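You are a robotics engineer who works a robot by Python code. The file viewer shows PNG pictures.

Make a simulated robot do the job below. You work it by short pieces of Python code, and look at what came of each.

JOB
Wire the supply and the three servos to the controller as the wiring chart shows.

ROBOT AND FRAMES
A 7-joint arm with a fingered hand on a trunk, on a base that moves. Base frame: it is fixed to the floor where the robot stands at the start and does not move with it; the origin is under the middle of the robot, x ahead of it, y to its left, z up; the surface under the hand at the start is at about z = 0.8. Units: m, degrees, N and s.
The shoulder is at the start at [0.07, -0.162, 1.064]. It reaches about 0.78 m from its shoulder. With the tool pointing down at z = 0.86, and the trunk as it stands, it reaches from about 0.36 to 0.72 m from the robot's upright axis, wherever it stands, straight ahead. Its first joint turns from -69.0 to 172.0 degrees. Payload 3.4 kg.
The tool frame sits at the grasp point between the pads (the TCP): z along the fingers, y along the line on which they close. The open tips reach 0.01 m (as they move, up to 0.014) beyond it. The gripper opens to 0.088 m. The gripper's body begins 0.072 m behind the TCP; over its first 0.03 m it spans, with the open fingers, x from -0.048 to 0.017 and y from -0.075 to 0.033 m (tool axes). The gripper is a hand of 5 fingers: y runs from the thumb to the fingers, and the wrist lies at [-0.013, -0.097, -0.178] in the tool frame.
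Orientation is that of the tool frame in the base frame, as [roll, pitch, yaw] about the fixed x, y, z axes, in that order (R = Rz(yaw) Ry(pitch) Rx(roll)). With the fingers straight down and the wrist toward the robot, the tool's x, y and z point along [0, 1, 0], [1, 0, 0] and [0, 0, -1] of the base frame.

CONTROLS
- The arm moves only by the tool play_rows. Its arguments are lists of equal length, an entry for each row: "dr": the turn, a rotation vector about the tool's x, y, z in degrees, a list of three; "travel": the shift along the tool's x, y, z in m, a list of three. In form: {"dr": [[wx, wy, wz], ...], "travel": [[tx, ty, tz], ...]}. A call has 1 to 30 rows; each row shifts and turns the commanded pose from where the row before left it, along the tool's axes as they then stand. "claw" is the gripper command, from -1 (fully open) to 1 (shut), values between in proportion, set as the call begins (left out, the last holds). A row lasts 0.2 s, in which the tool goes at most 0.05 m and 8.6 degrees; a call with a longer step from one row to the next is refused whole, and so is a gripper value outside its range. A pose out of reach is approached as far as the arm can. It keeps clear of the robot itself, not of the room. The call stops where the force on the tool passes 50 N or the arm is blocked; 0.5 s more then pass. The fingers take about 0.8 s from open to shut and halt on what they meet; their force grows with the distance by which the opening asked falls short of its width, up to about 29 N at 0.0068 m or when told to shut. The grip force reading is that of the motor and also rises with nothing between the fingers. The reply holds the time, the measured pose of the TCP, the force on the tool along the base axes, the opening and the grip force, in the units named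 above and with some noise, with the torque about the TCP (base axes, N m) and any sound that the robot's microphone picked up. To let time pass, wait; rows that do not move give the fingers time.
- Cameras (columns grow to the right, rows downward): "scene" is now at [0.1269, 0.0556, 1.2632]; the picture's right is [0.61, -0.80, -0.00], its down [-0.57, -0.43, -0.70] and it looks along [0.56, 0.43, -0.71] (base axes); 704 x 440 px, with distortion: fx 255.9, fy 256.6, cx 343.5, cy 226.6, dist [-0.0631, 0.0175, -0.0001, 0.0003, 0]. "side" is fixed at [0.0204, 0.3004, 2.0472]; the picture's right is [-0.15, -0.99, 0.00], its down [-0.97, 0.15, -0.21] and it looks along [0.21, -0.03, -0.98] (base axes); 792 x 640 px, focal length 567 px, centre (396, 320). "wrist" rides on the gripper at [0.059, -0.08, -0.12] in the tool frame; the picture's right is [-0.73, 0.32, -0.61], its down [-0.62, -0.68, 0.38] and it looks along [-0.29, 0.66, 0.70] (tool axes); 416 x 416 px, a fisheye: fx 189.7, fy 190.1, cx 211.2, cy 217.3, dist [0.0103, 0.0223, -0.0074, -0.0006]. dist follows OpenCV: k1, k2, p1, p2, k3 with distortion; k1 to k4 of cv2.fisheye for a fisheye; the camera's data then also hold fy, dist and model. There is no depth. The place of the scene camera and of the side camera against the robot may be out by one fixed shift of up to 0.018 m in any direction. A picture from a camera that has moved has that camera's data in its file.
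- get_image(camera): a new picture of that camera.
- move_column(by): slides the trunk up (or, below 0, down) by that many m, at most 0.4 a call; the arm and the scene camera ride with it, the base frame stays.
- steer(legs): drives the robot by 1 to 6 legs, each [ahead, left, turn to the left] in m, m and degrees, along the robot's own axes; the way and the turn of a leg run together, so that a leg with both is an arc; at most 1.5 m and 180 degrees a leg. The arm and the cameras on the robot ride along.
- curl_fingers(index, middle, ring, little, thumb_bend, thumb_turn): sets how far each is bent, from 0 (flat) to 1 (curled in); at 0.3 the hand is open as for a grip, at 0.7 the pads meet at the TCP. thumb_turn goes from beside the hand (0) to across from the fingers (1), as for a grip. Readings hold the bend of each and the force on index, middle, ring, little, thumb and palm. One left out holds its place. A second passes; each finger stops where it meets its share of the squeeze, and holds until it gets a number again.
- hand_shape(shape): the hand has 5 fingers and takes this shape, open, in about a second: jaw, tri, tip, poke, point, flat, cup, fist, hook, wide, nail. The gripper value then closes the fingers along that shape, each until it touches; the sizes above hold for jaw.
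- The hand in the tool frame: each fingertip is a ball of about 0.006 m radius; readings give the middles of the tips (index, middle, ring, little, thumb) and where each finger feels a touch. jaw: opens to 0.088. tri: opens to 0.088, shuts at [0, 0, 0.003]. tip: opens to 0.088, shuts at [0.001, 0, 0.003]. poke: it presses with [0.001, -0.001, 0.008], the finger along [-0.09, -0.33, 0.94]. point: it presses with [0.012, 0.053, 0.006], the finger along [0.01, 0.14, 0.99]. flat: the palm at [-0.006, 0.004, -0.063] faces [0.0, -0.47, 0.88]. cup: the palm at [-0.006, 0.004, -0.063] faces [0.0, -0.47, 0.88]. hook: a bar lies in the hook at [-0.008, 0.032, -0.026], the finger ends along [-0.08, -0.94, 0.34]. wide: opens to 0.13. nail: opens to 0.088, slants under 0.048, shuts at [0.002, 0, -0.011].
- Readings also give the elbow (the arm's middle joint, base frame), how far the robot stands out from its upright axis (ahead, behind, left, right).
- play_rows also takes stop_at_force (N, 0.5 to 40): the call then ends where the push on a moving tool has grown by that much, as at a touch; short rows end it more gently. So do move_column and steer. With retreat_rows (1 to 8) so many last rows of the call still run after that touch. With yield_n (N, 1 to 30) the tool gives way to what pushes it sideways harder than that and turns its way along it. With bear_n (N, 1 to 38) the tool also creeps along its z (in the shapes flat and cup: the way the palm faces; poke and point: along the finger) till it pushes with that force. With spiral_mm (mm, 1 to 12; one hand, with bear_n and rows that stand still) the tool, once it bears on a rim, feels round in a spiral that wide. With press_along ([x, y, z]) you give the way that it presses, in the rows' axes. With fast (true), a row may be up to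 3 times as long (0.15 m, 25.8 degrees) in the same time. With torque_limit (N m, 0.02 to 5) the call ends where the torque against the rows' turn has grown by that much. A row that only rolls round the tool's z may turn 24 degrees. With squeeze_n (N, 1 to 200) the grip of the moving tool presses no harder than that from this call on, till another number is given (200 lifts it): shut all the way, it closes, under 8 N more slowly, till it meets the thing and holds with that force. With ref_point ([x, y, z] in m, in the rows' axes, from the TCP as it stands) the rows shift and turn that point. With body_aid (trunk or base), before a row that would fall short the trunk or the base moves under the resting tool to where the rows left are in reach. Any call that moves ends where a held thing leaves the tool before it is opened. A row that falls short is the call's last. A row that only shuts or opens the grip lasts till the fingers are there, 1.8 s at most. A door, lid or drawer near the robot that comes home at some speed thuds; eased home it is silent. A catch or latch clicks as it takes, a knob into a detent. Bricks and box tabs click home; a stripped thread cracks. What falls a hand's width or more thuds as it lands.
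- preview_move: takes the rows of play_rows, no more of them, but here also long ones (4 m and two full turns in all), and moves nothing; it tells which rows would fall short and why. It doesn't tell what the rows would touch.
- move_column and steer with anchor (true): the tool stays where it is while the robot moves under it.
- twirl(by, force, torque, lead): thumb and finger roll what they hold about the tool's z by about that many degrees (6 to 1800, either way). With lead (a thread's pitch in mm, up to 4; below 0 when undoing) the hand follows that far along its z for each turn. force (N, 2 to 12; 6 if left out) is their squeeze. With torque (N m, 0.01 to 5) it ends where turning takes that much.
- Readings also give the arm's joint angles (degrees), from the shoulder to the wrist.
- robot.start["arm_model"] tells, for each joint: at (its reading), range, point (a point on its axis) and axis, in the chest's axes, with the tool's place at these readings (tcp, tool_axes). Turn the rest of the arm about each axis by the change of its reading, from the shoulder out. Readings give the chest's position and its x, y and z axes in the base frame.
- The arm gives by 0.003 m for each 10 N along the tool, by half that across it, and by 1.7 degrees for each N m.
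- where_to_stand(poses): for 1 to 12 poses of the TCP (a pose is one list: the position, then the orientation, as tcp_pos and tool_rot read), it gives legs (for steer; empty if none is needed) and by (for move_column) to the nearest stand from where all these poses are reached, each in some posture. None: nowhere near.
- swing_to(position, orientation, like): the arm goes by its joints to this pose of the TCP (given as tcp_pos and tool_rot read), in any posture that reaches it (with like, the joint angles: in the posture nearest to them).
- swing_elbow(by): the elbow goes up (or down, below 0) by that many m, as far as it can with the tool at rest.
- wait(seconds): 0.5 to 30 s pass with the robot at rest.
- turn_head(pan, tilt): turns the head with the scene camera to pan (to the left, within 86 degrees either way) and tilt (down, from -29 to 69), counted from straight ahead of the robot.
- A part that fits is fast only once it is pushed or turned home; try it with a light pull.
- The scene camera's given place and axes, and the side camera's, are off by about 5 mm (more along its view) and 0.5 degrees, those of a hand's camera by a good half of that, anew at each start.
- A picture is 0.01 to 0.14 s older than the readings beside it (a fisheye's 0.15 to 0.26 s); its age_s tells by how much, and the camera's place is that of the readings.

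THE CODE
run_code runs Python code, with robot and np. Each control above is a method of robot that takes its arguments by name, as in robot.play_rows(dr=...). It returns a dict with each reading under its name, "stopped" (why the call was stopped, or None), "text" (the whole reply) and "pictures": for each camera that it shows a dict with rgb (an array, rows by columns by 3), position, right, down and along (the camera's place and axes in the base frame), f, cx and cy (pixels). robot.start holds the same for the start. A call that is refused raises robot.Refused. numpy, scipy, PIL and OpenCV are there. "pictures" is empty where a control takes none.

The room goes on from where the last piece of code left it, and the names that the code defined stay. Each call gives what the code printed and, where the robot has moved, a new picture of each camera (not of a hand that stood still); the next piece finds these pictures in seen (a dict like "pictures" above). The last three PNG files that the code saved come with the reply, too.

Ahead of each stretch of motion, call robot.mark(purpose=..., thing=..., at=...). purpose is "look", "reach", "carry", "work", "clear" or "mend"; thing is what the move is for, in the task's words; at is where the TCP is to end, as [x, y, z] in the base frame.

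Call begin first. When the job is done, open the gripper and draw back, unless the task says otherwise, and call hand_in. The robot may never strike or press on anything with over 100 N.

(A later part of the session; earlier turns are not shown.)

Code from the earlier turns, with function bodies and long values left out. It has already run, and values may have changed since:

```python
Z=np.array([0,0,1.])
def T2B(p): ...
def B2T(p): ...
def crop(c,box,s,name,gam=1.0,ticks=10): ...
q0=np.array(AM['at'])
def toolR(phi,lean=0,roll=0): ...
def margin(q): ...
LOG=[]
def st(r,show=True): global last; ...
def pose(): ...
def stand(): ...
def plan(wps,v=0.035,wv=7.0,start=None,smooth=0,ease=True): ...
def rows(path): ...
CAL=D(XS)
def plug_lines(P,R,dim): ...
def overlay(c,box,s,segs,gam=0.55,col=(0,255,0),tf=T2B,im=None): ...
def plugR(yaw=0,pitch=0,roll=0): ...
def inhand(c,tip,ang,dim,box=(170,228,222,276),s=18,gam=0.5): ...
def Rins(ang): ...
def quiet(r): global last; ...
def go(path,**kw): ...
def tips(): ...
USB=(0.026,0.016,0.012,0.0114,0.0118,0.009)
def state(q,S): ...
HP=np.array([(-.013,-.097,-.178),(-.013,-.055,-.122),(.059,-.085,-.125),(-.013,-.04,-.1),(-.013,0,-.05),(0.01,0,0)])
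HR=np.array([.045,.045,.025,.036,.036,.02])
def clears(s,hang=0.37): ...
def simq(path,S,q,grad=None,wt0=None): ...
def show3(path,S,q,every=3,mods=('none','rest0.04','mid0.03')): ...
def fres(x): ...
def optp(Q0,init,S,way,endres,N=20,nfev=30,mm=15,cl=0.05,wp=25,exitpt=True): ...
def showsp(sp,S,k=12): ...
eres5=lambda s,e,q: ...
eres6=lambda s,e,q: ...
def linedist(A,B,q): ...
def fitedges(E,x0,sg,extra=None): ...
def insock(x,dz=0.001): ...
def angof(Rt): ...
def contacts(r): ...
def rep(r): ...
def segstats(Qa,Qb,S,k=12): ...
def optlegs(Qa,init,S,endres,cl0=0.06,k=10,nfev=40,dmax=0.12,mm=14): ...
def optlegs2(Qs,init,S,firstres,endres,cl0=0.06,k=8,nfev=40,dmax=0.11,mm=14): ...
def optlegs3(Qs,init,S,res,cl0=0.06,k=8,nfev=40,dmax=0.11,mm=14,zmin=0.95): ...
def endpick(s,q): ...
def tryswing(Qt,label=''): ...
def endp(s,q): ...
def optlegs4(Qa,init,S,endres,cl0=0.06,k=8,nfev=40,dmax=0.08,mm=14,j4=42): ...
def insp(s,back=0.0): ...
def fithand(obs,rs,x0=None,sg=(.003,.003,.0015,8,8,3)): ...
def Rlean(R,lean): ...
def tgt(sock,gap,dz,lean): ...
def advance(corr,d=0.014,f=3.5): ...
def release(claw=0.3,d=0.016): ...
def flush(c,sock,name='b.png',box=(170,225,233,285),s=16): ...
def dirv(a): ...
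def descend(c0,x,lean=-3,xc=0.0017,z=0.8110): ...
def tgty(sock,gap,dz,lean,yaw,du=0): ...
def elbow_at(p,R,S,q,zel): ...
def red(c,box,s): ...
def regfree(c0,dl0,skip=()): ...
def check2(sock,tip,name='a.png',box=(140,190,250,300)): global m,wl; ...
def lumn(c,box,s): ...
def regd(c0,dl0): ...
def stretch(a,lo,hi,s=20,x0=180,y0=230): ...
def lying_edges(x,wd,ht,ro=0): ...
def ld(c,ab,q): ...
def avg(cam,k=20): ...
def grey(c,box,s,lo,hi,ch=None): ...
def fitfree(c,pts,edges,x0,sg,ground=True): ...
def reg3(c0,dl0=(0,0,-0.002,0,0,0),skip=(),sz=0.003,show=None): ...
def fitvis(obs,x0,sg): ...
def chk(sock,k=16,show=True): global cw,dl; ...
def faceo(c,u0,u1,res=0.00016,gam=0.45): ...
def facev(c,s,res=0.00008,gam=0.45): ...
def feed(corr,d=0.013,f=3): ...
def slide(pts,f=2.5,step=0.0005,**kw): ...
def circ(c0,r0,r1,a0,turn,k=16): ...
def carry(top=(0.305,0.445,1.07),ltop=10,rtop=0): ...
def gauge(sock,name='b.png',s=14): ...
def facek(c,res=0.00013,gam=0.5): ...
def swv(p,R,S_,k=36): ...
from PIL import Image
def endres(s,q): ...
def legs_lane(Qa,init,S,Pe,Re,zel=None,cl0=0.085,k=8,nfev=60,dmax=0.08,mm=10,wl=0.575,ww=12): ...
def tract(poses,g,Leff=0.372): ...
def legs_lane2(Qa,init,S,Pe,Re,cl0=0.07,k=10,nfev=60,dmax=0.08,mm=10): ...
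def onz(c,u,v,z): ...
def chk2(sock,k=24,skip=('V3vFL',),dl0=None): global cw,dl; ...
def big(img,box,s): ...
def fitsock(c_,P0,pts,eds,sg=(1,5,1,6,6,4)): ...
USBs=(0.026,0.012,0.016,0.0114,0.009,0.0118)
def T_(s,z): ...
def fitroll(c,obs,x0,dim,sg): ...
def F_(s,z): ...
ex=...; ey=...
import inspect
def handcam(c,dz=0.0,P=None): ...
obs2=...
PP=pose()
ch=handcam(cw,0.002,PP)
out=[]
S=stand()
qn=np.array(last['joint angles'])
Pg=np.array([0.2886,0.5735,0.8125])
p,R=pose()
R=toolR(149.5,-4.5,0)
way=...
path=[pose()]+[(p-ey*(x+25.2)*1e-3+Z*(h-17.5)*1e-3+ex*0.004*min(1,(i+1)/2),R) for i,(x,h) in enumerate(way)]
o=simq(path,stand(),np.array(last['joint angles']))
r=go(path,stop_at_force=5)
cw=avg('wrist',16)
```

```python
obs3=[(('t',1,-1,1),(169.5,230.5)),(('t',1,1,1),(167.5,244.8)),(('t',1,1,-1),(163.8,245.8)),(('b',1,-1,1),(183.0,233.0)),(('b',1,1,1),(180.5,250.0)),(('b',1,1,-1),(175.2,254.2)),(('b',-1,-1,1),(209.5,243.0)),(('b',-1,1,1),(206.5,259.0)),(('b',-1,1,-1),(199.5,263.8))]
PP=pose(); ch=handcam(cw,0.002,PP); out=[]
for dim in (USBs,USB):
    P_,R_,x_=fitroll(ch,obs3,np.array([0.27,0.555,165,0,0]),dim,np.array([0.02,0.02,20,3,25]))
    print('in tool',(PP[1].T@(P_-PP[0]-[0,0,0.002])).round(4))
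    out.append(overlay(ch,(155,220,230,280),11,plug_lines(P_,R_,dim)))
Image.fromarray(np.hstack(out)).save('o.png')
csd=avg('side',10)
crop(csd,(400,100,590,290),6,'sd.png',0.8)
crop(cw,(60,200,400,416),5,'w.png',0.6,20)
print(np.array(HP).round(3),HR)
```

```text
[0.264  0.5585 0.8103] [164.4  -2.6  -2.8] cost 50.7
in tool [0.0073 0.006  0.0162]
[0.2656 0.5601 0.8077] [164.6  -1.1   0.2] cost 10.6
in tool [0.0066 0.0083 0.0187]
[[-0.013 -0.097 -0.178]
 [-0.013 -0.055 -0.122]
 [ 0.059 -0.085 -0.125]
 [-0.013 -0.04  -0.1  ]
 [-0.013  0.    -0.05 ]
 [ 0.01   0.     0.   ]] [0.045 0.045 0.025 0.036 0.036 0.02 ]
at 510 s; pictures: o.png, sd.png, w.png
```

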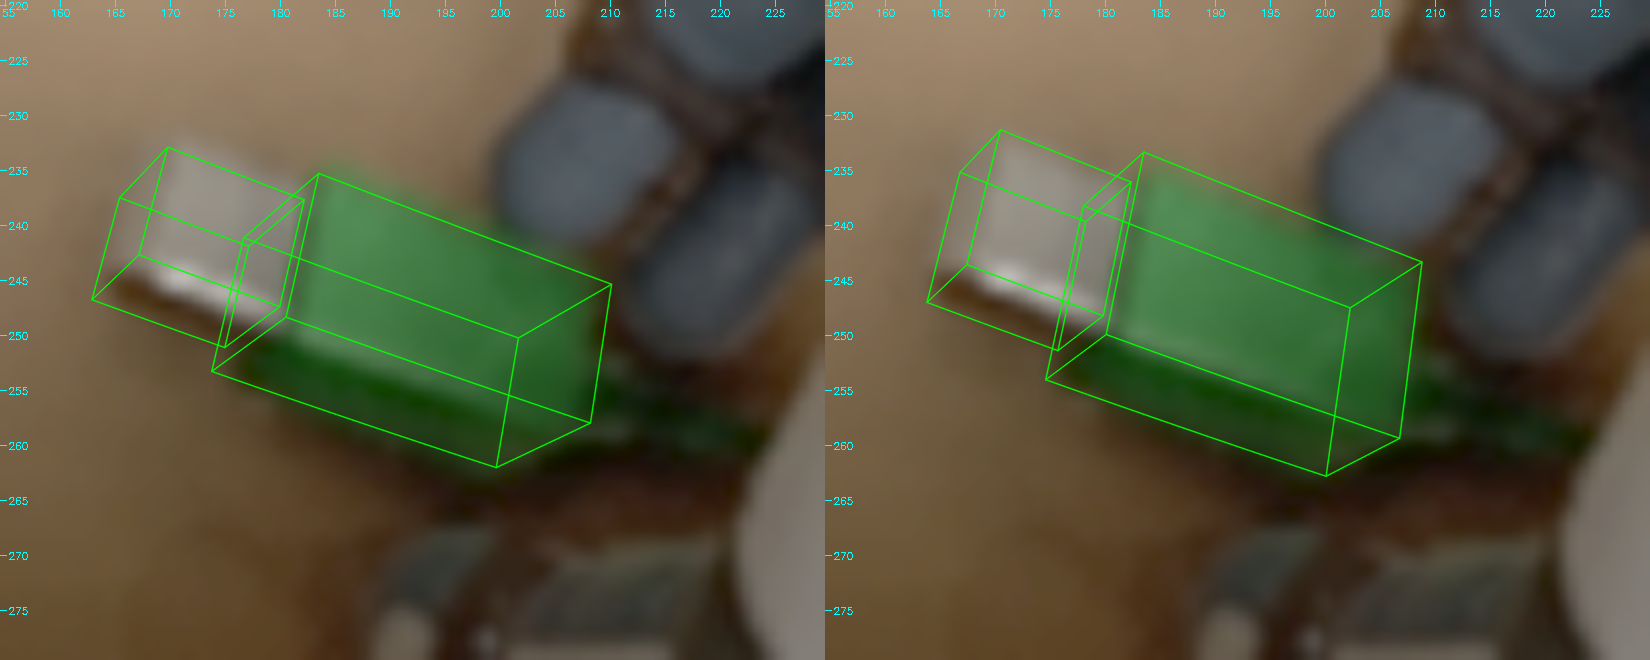

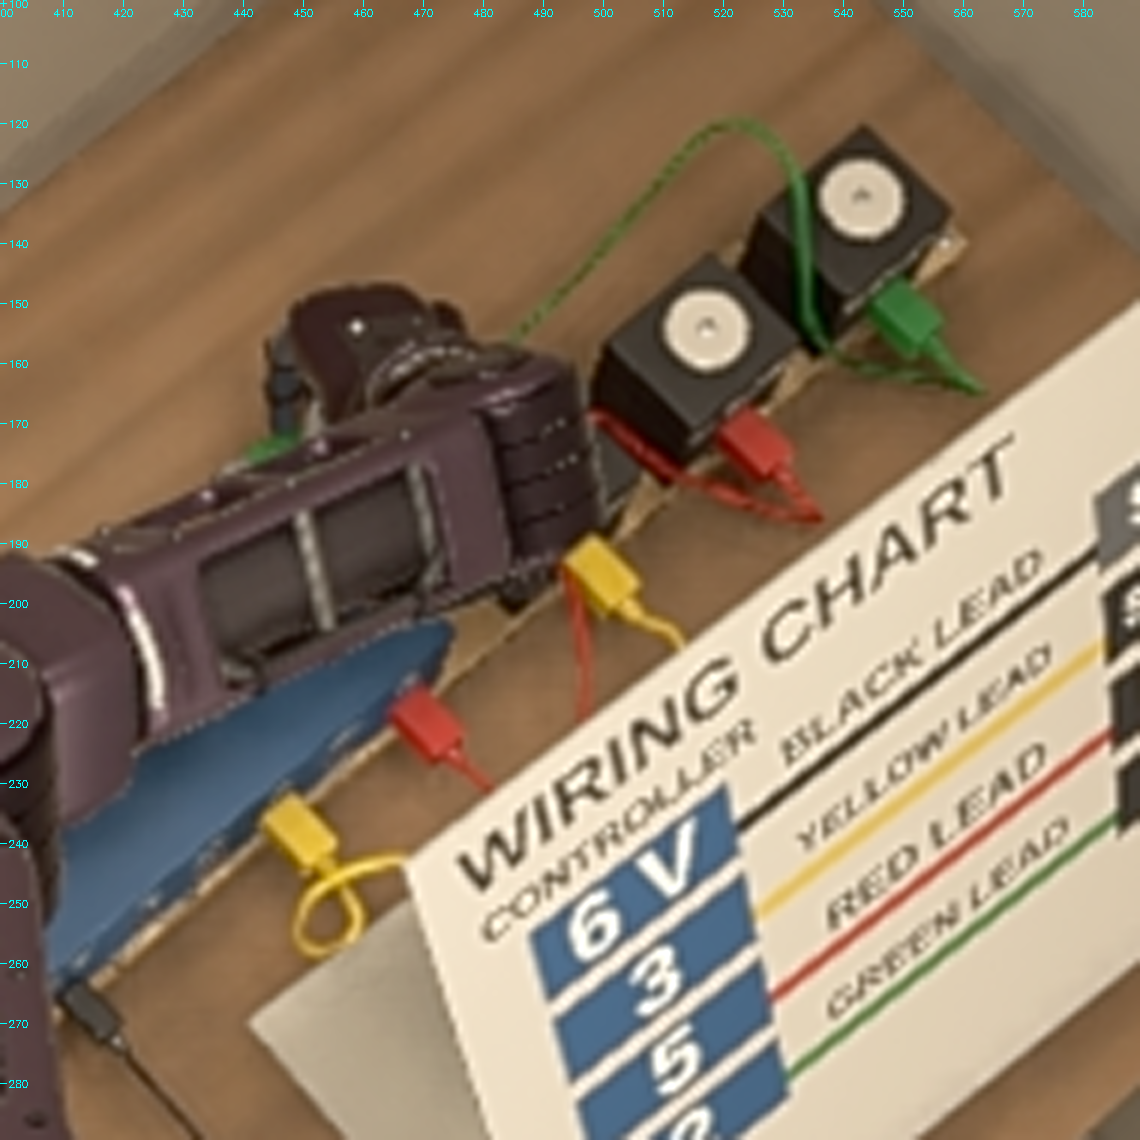

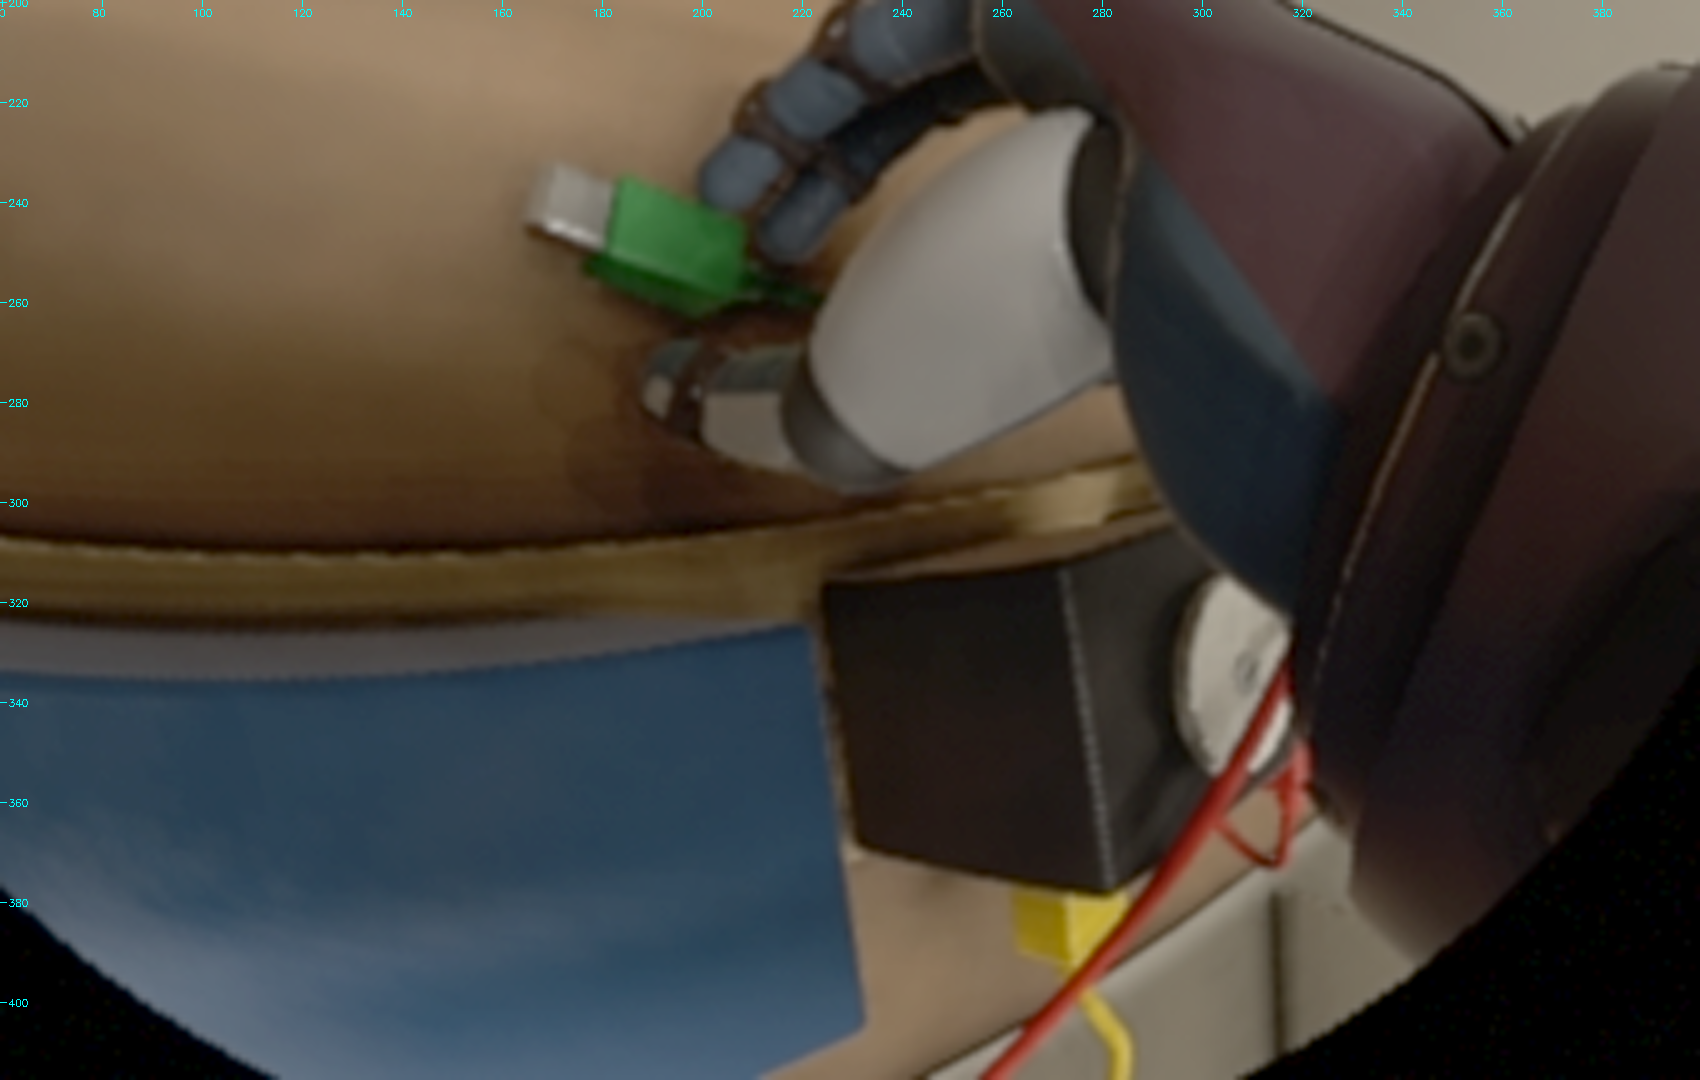

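```python
Pf=P_.copy(); S=stand(); qn=np.array(last['joint angles'])
Rg=toolR(163,-4.5,2)
Pc=np.array([Pf[0],Pf[1],0.8055])
Pg=Pc-Rg@np.array([0.0035,-0.0003,0.0])
Pg[2]=0.8115; Pg[:2]+= (Pc-Pg-Rg@np.array([0.0035,-0.0003,(Rg.T@(Pc-Pg))[2]]))[:2]
print(Pg, Rg.T@(Pc-Pg))
down=plan([(Pg+Z*0.0125,Rg),(Pg,Rg)],v=0.005,wv=5,smooth=4)
print(len(down))
e=show3(down,S,qn,every=0)
wps=[(Pg+Z*0.07+np.array([0.005,0,0]),toolR(160,-2,0)),(np.array([0.33,0.52,1.0]),toolR(125,4,0)),(np.array([0.30,0.445,1.02]),toolR(100,8,0))]
car=plan(wps+[(np.array([0.17,0.425,0.92]),toolR(90,6,2)),(np.array([0.125,0.418,0.88]),toolR(90,0,2)),(np.array([0.125,0.418,0.833]),toolR(90,-4,2))],start=(Pg,Rg),v=0.03,wv=7,smooth=8)
show3(car,S,e[1],every=2)
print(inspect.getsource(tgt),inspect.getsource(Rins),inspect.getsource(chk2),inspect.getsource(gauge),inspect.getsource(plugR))
```

```text
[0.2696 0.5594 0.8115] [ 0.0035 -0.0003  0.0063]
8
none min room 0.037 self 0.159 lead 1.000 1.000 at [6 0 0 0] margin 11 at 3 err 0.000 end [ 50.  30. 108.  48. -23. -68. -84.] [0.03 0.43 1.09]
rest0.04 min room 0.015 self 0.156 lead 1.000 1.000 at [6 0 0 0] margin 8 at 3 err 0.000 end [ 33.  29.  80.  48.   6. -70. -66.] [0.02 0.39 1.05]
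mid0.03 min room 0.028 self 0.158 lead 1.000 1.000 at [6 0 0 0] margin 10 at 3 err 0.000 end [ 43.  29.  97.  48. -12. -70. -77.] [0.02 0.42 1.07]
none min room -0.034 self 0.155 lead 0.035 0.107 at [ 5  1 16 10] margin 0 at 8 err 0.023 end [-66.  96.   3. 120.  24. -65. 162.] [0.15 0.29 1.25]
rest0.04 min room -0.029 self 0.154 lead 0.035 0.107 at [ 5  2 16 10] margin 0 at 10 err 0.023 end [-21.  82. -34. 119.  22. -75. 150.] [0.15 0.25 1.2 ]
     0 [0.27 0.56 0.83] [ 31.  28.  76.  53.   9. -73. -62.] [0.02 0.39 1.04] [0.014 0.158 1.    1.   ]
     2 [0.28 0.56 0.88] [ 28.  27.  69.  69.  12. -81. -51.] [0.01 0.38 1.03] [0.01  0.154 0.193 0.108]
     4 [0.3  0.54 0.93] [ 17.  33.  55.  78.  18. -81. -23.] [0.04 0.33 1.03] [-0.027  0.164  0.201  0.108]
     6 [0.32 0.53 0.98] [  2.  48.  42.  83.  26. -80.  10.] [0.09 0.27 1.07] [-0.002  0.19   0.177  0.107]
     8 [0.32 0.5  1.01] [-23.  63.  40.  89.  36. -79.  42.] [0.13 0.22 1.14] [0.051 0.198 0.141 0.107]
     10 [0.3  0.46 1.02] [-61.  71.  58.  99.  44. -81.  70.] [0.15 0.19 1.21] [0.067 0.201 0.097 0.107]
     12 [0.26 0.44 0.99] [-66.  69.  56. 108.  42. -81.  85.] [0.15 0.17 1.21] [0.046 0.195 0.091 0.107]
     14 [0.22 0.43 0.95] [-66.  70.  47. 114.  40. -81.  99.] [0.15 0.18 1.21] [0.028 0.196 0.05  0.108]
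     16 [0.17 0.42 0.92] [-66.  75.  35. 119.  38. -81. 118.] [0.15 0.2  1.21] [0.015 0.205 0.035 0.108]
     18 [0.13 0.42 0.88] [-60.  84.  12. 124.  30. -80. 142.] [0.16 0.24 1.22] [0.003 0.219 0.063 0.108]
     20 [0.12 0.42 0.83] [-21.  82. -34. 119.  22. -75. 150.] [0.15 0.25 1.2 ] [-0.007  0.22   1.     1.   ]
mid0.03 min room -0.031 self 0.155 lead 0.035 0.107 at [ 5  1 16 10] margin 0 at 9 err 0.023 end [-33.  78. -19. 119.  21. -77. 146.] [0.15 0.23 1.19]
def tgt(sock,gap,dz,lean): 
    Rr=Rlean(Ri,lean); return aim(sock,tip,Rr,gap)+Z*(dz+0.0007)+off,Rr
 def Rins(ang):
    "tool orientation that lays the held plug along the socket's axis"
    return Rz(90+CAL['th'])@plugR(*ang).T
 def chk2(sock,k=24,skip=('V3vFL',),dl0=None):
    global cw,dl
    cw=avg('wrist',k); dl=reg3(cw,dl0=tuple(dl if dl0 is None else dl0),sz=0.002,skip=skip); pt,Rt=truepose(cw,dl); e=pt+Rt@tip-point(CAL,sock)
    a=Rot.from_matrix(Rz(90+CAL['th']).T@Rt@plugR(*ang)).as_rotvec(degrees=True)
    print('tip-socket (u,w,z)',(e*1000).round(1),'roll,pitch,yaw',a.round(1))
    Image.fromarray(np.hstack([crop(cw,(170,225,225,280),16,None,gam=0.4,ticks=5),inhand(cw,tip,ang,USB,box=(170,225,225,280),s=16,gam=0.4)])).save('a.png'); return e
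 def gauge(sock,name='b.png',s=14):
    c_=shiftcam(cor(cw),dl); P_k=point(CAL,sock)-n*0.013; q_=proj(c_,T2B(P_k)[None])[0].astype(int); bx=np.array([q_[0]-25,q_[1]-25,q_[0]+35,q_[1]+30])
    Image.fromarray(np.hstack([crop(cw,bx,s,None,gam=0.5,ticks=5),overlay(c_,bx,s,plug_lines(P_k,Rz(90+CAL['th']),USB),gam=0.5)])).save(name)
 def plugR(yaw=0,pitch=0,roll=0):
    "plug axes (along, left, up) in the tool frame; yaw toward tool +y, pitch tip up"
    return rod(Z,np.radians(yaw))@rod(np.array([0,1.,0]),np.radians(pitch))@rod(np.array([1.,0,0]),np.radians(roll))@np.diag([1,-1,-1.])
at 510 s; pictures: none, as the robot has not moved
```

```python
def pickpose(phi,lean=-4.5,roll=2):
    Rg=toolR(phi,lean,roll); Pg=Pc-Rg@np.array([0.0035,-0.0003,0.0]); Pg[2]=0.8115
    Pg[:2]+=(Pc-Pg-Rg@np.array([0.0035,-0.0003,(Rg.T@(Pc-Pg))[2]]))[:2]; return Pg,Rg
Pg,Rg=pickpose(157,-4.5,1)
down=plan([(Pg+Z*0.0125,Rg),(Pg,Rg)],v=0.005,wv=5,smooth=4)
e=show3(down,S,qn,every=0)
for rl in (0,-10,-20):
  for top in (0.97,1.01):
    print('roll',rl,'top',top)
    wps=[(Pg+np.array([0.008,0.008,0.05]),toolR(145,0,rl*0.3)),(np.array([0.31,0.545,top-0.05]),toolR(120,6,rl*0.8)),(np.array([0.31,0.50,top]),toolR(105,8,rl)),(np.array([0.28,0.445,top]),toolR(95,8,rl))]
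    car=plan(wps+[(np.array([0.17,0.425,0.92]),toolR(90,6,2+rl*0.4)),(np.array([0.125,0.418,0.88]),toolR(90,0,2)),(np.array([0.125,0.418,0.833]),toolR(90,-4,2))],start=(Pg,Rg),v=0.03,wv=7,smooth=8)
    show3(car,S,e[0],every=0)
```

```text
none min room 0.046 self 0.159 lead 1.000 1.000 at [5 0 0 0] margin 13 at 2 err 0.000 end [ 51.  27. 110.  53. -22. -66. -82.] [0.01 0.44 1.09]
rest0.04 min room 0.028 self 0.155 lead 1.000 1.000 at [5 5 0 0] margin 10 at 2 err 0.000 end [ 36.  26.  85.  53.   1. -69. -64.] [0.01 0.4  1.04]
mid0.03 min room 0.039 self 0.158 lead 1.000 1.000 at [5 0 0 0] margin 12 at 2 err 0.000 end [ 45.  26. 100.  53. -13. -68. -75.] [0.01 0.43 1.07]
roll 0 top 0.97
none min room 0.022 self 0.103 lead 0.031 0.107 at [14 18 13  9] margin 11 at 17 err 0.000 end [ 58. -12. 119. 119. -19. -51. -40.] [-0.19  0.5   1.09]
rest0.04 min room -0.048 self 0.073 lead 0.031 0.107 at [18 17 13  9] margin 0 at 13 err 0.000 end [ 17. -18.  76. 119. -24. -70.  10.] [-0.22  0.34  0.97]
mid0.03 min room 0.022 self 0.082 lead 0.031 0.107 at [14 18 13  9] margin 5 at 18 err 0.000 end [ 43. -18. 103. 119. -23. -58. -19.] [-0.22  0.45  1.03]
roll 0 top 1.01
none min room 0.022 self 0.101 lead 0.032 0.107 at [14 18 14  8] margin 10 at 17 err 0.000 end [ 57. -13. 118. 119. -20. -52. -37.] [-0.2   0.5   1.08]
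rest0.04 min room -0.048 self 0.073 lead 0.032 0.107 at [18 18 14  8] margin 0 at 10 err 0.000 end [ 19. -18.  77. 119. -24. -69.   9.] [-0.22  0.35  0.97]
mid0.03 min room 0.022 self 0.081 lead 0.032 0.107 at [14 18 14  8] margin 5 at 18 err 0.000 end [ 42. -18. 102. 119. -24. -58. -17.] [-0.22  0.44  1.03]
roll -10 top 0.97
none min room 0.023 self 0.114 lead 0.031 0.106 at [14 18 13  9] margin 14 at 17 err 0.000 end [ 64.  -9. 125. 119. -17. -49. -49.] [-0.18  0.52  1.11]
rest0.04 min room -0.050 self 0.075 lead 0.031 0.106 at [17 17 13  9] margin 0 at 15 err 0.000 end [ 13. -17.  71. 119. -23. -72.  15.] [-0.21  0.32  0.96]
mid0.03 min room 0.023 self 0.087 lead 0.031 0.106 at [14 18 13  9] margin 6 at 18 err 0.000 end [ 48. -17. 108. 119. -23. -56. -24.] [-0.22  0.46  1.05]
roll -10 top 1.01
none min room 0.023 self 0.110 lead 0.031 0.106 at [15 19 14  9] margin 13 at 18 err 0.000 end [ 62. -10. 123. 119. -18. -50. -45.] [-0.18  0.51  1.1 ]
rest0.04 min room -0.050 self 0.075 lead 0.031 0.106 at [18 18 14  9] margin 0 at 12 err 0.000 end [ 12. -17.  71. 119. -23. -72.  16.] [-0.21  0.32  0.96]
mid0.03 min room 0.023 self 0.084 lead 0.031 0.106 at [15 19 14  9] margin 5 at 19 err 0.000 end [ 45. -18. 105. 119. -23. -57. -21.] [-0.22  0.46  1.04]
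roll -20 top 0.97
none min room 0.025 self 0.128 lead 0.031 0.104 at [14 18 14  9] margin 15 at 18 err 0.000 end [ 70.  -4. 132. 119. -12. -47. -61.] [-0.15  0.53  1.14]
rest0.04 min room -0.037 self 0.072 lead 0.031 0.104 at [18 18 14  9] margin 4 at 18 err 0.000 end [ 22. -19.  80. 119. -24. -68.   5.] [-0.22  0.36  0.98]
mid0.03 min room 0.025 self 0.095 lead 0.031 0.104 at [14 18 14  9] margin 8 at 18 err 0.000 end [ 53. -15. 114. 119. -21. -53. -32.] [-0.21  0.48  1.07]
roll -20 top 1.01
none min room 0.024 self 0.123 lead 0.032 0.104 at [15 19 15  9] margin 15 at 0 err 0.000 end [ 68.  -6. 130. 119. -14. -47. -57.] [-0.16  0.53  1.13]
rest0.04 min room -0.046 self 0.073 lead 0.032 0.104 at [19 18 15  9] margin 5 at 17 err 0.000 end [ 16. -18.  75. 119. -24. -70.  12.] [-0.22  0.34  0.97]
mid0.03 min room 0.024 self 0.091 lead 0.032 0.104 at [15 19 15  9] margin 7 at 19 err 0.000 end [ 50. -16. 111. 119. -22. -55. -28.] [-0.21  0.47  1.06]
at 510 s; pictures: none, as the robot has not moved
```

```python
Pg,Rg=pickpose(158,-4.5,1.5)
robot.mark(purpose='reach',thing='green plug (free end)',at=T2B(Pg).tolist())
down=plan([(Pg+Z*0.0128,Rg),(Pg,Rg)],v=0.0045,wv=4,smooth=3)
r=go(down,stop_at_force=5); tips()
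cw=avg('wrist',8)
crop(cw,(160,205,250,295),10,'w.png',0.6,5)
print(Pg)
```

```text
t 511.8 stop  p [0.2685 0.5595 0.8113] phi 157.8 zdir [-0.087  0.007 -0.996] F [ 0.3 -0.1 -0.1] w 0.0233 gf 0.0
   q [50.9, 27.5, 108.6, 53.5, -22.6, -67.2, -81.4] el [0.013 0.446 1.085] stand [-0.311  0.177 90.05   1.259]
   tips [0.007, 0.0174, 0.0041] [0.0, -0.0193, 0.0029] touch None [0.0, 0.0, 0.1, 0.1, 0.1, 0.1]
[0.2695 0.559  0.8115]
at 512 s; pictures: scene, wrist, side, w.png
```

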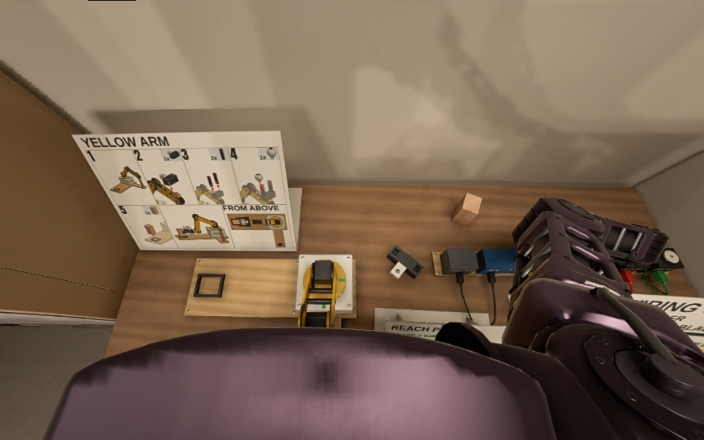

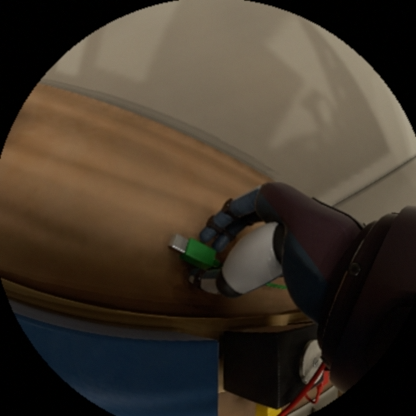

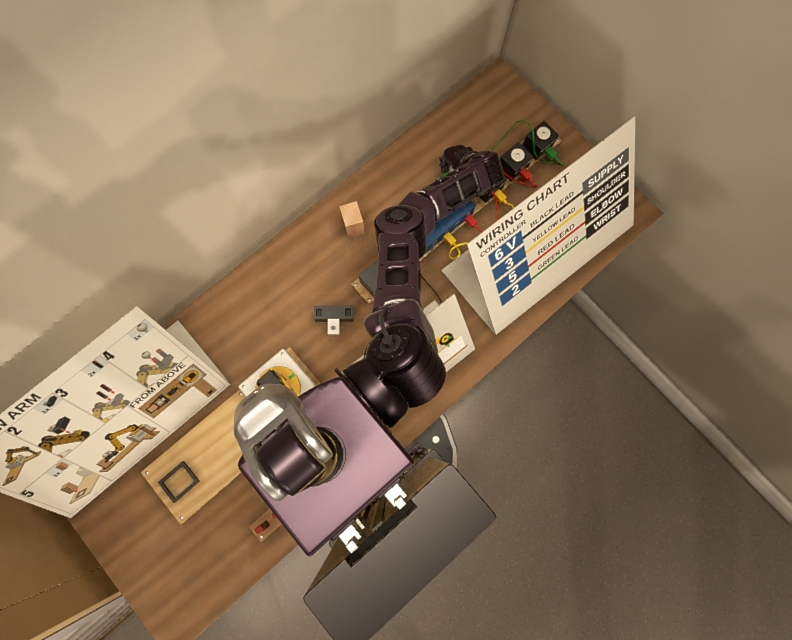

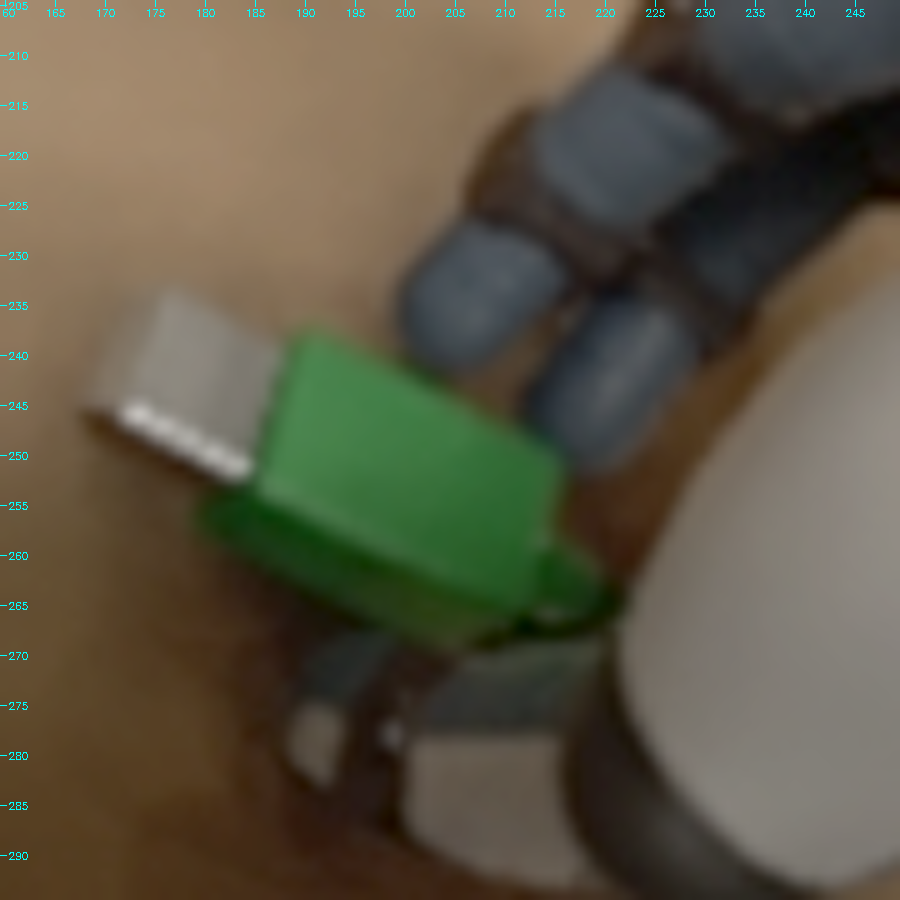

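```python
obs4=[(('t',1,-1,1),(176.0,232.0)),(('t',1,1,1),(171.0,246.2)),(('t',1,1,-1),(166.8,247.0)),(('b',1,-1,1),(189.5,235.8)),(('b',1,1,1),(184.5,253.3)),(('b',1,1,-1),(178.2,257.0)),(('b',-1,-1,1),(217.0,250.0)),(('b',-1,1,1),(212.0,266.0)),(('b',-1,1,-1),(204.5,270.5))]
PP=pose(); ch=handcam(cw,0.002,PP)
P_,R_,x_=fitroll(ch,obs4,np.array([0.266,0.56,165,0,0]),USB,np.array([0.02,0.02,20,3,25]))
print('in tool',(PP[1].T@(P_-PP[0]-[0,0,0.002])).round(4))
Image.fromarray(overlay(ch,(155,220,230,280),11,plug_lines(P_,R_,USB))).save('o.png')
k=0
for l in LOG:
    t=l.get('touch')
    if t and all(t[i] for i in (0,1,4)) and l['width']<0.014:
        k+=1
        if k%14==0: print(l['clock'],l['width'],t[0],t[1],t[4],l['finger forces'])
```

```text
[0.2632 0.5614 0.8076] [166.   -0.2  -1.3] cost 7.7
in tool [ 0.0052 -0.0001  0.0061]
244.9 0.0088 [0.0083, 0.0045, 0.0033] [-0.0071, 0.006, 0.0025] [0.0014, -0.0109, 0.0027] [6.8, 4.6, 0.1, 0.1, 11.4, 0.0]
298.3 0.0132 [0.0082, 0.0069, 0.003] [-0.0082, 0.0064, 0.003] [0.0003, -0.0092, 0.0016] [5.2, 5.1, 0.1, 0.0, 10.3, 0.0]
333.6 0.0113 [0.0063, 0.008, 0.0027] [-0.0069, 0.0075, 0.002] [-0.0009, -0.0076, 0.0033] [4.7, 7.0, 0.0, 0.0, 11.4, 0.0]
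364.2 0.0113 [0.007, 0.0082, 0.003] [-0.0067, 0.0083, 0.0026] [-0.0011, -0.0074, 0.0024] [7.1, 5.0, 0.1, 0.0, 11.4, 0.1]
398.9 0.0123 [0.0068, 0.0085, 0.0029] [-0.0087, 0.0066, 0.0015] [0.0003, -0.0088, 0.0023] [4.9, 5.9, 0.0, 0.0, 10.8, 0.1]
444.4 0.0099 [0.0069, 0.0074, 0.0025] [-0.0076, 0.0075, 0.0022] [-0.0009, -0.009, 0.0018] [5.9, 5.2, 0.0, 0.0, 11.1, 0.0]
at 512 s; pictures: o.png
```

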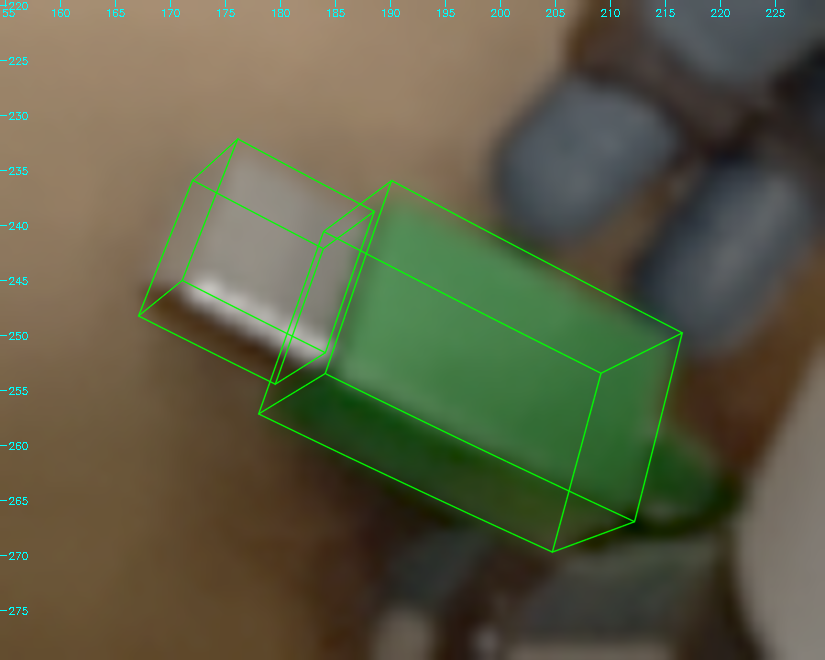

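```python
p,R=pose()
r=go([(p,R),(p+R[:,0]*0.0021-Z*0.0004,R)])
r=robot.play_rows(dr=[[0,0,0]]*4,travel=[[0,0,0]]*4,claw=1,squeeze_n=14); st(r); tips()
cw=avg('wrist',16)
crop(cw,(165,220,230,280),15,'w.png',0.55,5)
```

```text
t 512.4 stop  p [0.2672 0.5595 0.8124] phi 157.7 zdir [-0.087  0.008 -0.996] F [-0.8 -0.2 -0.1] w 0.0233 gf 0.0
   q [51.0, 27.0, 108.5, 54.2, -22.5, -67.3, -81.5] el [0.01  0.445 1.085] stand [-0.311  0.177 90.05   1.259]
t 514.3 stop None p [0.2673 0.5596 0.8124] phi 157.7 zdir [-0.087  0.008 -0.996] F [-0.1 -0.2 -0.1] w 0.0095 gf 14.1
   q [51.0, 27.0, 108.5, 54.2, -22.6, -67.3, -81.5] el [0.01  0.445 1.085] stand [-0.311  0.177 90.05   1.259]
   tips [0.0069, 0.011, 0.0038] [-0.0001, -0.0123, 0.0021] touch [[0.0063, 0.0069, 0.0042], [-0.0086, 0.0082, 0.0032], None, None, [-0.0004, -0.0078, 0.0025]] [7.3, 6.2, 0.0, 0.1, 13.4, 0.0]
at 514 s; pictures: scene, wrist, side, w.png
```

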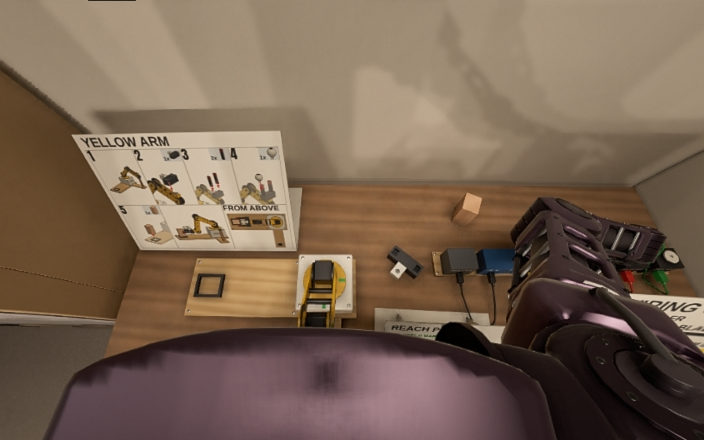

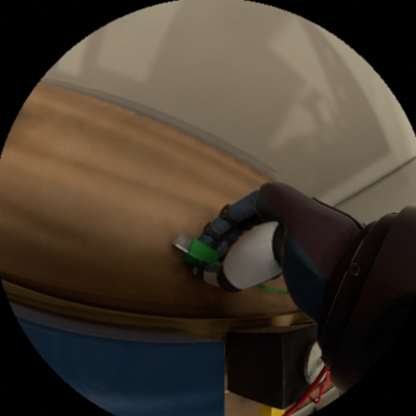

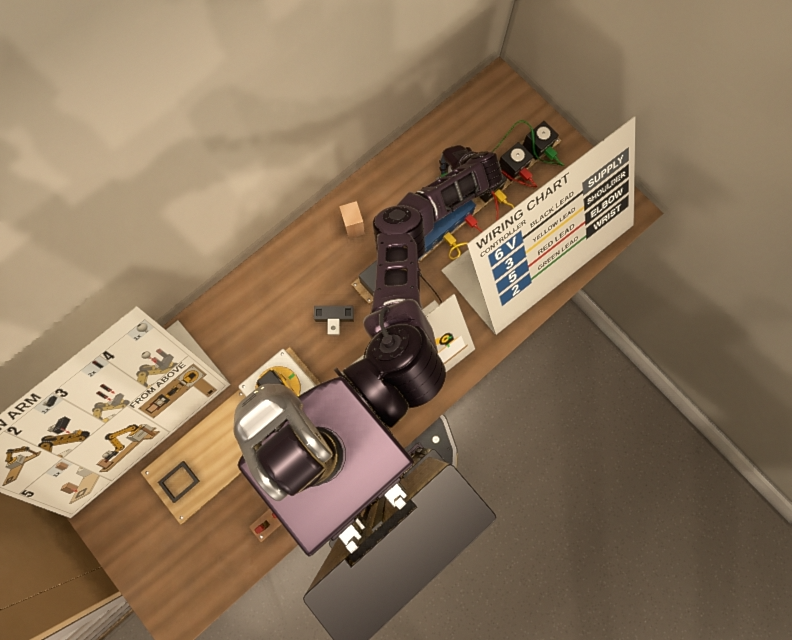

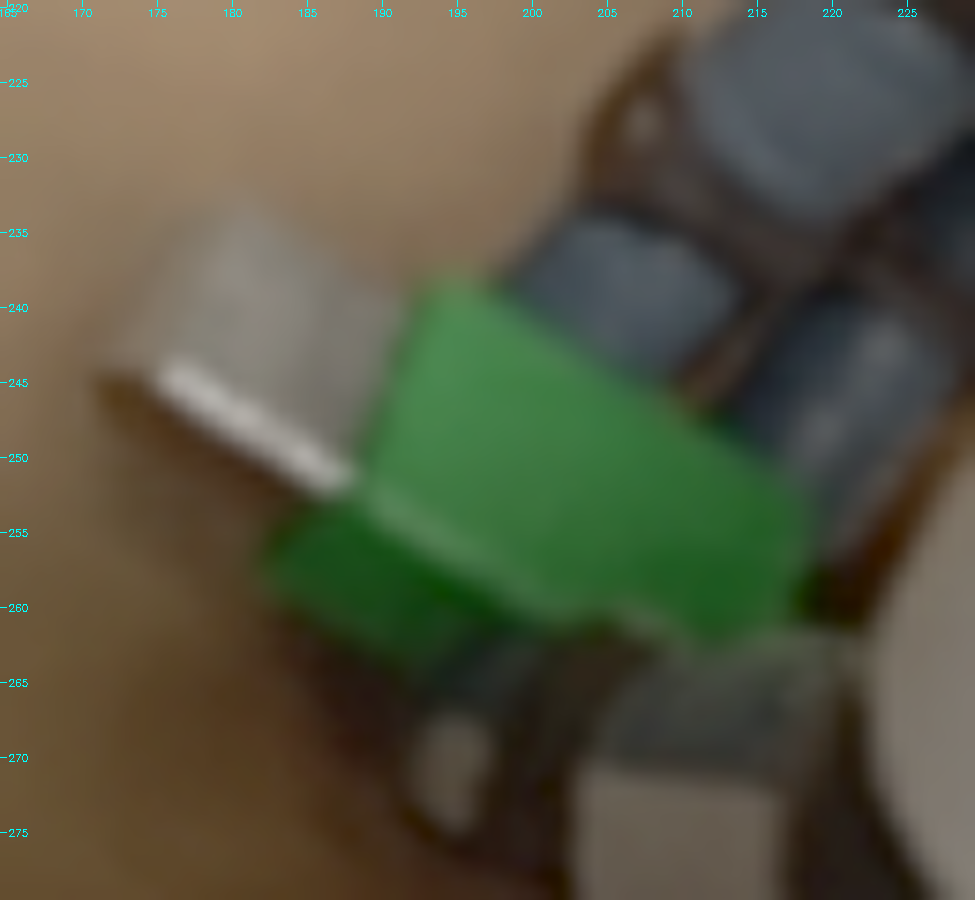

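```python
obs5=[(('t',1,-1,1),(180.3,231.3)),(('t',1,1,1),(174.3,244.2)),(('t',1,1,-1),(169.8,245.3)),(('b',1,-1,1),(193.8,236.2)),(('b',1,1,1),(188.2,252.5)),(('b',1,1,-1),(180.8,257.5)),(('b',-1,-1,1),(220.0,252.8))]
tip,ang=fithand(obs5,LOG[-1:],x0=np.array([0.0275,-0.001,0.005,0,0,0]))
Image.fromarray(inhand(cw,tip,ang,USB,box=(165,220,230,280),s=14,gam=0.55)).save('o.png')
PP=pose(); ch=handcam(cw,0.002,PP)
P_,R_,x_=fitroll(ch,obs5,np.array([0.266,0.56,160,0,0]),USB,np.array([0.02,0.02,20,3,25]))
print('in tool',(PP[1].T@(P_-PP[0]-[0,0,0.002])).round(4))
```

```text
tip [ 0.0277 -0.0022  0.0055] ang [-3.4 -3.7 -0.7] +- [0.3 0.6 0.9 1.  1.6 1.8] res [ 0.3 -0.1  0.5 -0.9  0.4  1.5  0.5 -0.  -0.9  0.3 -0.3 -0.7 -0.4 -0.5] [0.3 0.5]
[0.2649 0.5614 0.8076] [160.7   0.7   0.7] cost 11.2
in tool [0.0023 0.001  0.0069]
at 514 s; pictures: o.png
```

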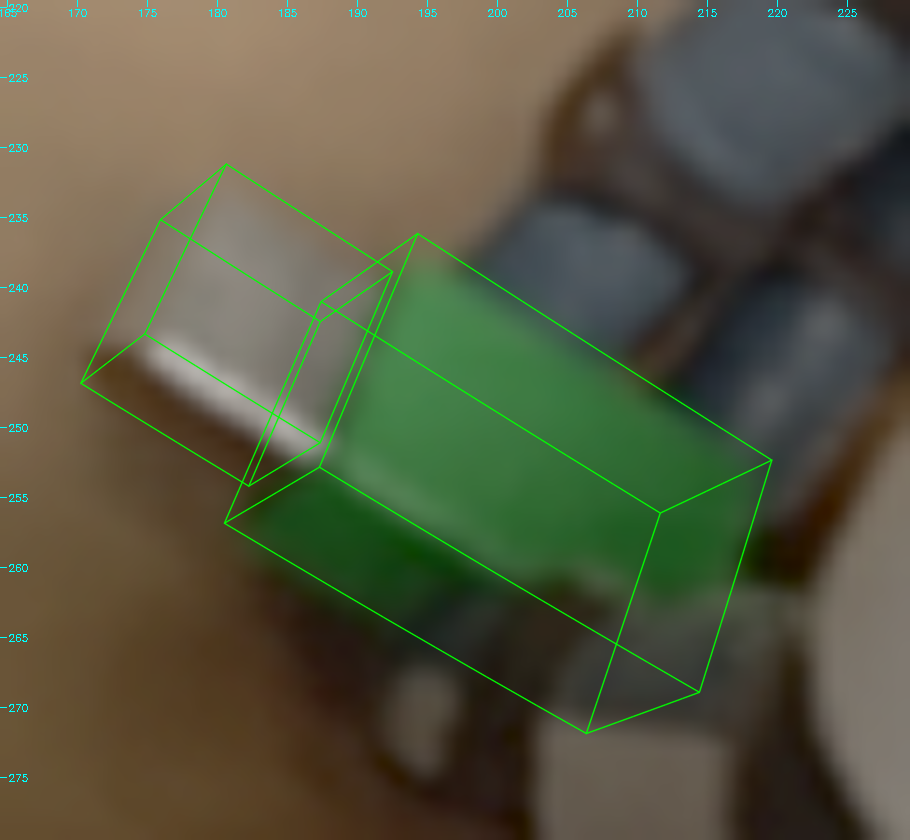

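```python
Pg,Rg=pose(); rl=-12; top=0.995
wps1=[(Pg+np.array([0.008,0.008,0.05]),toolR(145,0,rl*0.3)),(np.array([0.31,0.545,top-0.05]),toolR(120,6,rl*0.8)),(np.array([0.31,0.50,top]),toolR(105,8,rl)),(np.array([0.275,0.445,top]),toolR(95,8,rl)),(np.array([0.215,0.433,0.96]),toolR(92,7,rl*0.6))]
car=plan(wps1,v=0.026,wv=6,smooth=8)
show3(car,stand(),np.array(last['joint angles']),every=0)
dr,tr=rows(car); pv=robot.preview_move(dr=dr,travel=tr); print(pv['text'][:400])
robot.mark(purpose='carry',thing='green plug to controller port 2',at=T2B(np.array([0.124,0.432,0.835])).tolist())
r=go(car); tips()
csd=avg('side',8); crop(csd,(390,100,590,300),6,'sd.png',0.8)
cs=avg('scene',8); crop(cs,(420,170,704,345),6,'s.png',0.8)
```

```text
none min room 0.031 self 0.143 lead 0.041 0.105 at [15 15 15 11] margin 14 at 0 err 0.000 end [ 78.  -2. 110. 119. -42. -40. -50.] [-0.13  0.55  1.18]
rest0.04 min room 0.019 self 0.103 lead 0.041 0.105 at [15 15 15 11] margin 0 at 14 err 0.000 end [ 29.  -1.  68. 119. -41. -81.  -2.] [-0.13  0.41  0.99]
mid0.03 min room 0.031 self 0.117 lead 0.041 0.105 at [15 15 15 11] margin 14 at 0 err 0.000 end [ 59.  -6.  93. 119. -46. -56. -29.] [-0.15  0.51  1.1 ]
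every row is in reach
fingertips at the last pose, as now bent (base frame): [[0.493, 0.044, 0.956], [0.481, 0.035, 0.958], [0.462, 0.052, 1.013], [0.455, 0.048, 1.019], [0.475, 0.059, 0.955]]
t 517.9 stop  p [0.2145 0.4332 0.9586] phi 91.0 zdir [ 0.131 -0.122 -0.984] F [-0.1  0.1 -0.4] w 0.01 gf 13.8
   q [78.8, -1.5, 110.3, 119.1, -41.3, -39.7, -51.5] el [-0.136  0.547  1.188] stand [-0.313  0.177 90.05   1.258]
   tips [0.0077, 0.0105, 0.0028] [-0.0001, -0.0123, 0.0021] touch [[0.0072, 0.0069, 0.0029], [-0.0073, 0.0085, 0.0023], None, None, [0.0002, -0.0082, 0.0017]] [7.9, 6.2, 0.1, 0.0, 13.8, 0.0]
at 518 s; pictures: scene, wrist, side, sd.png, s.png
```

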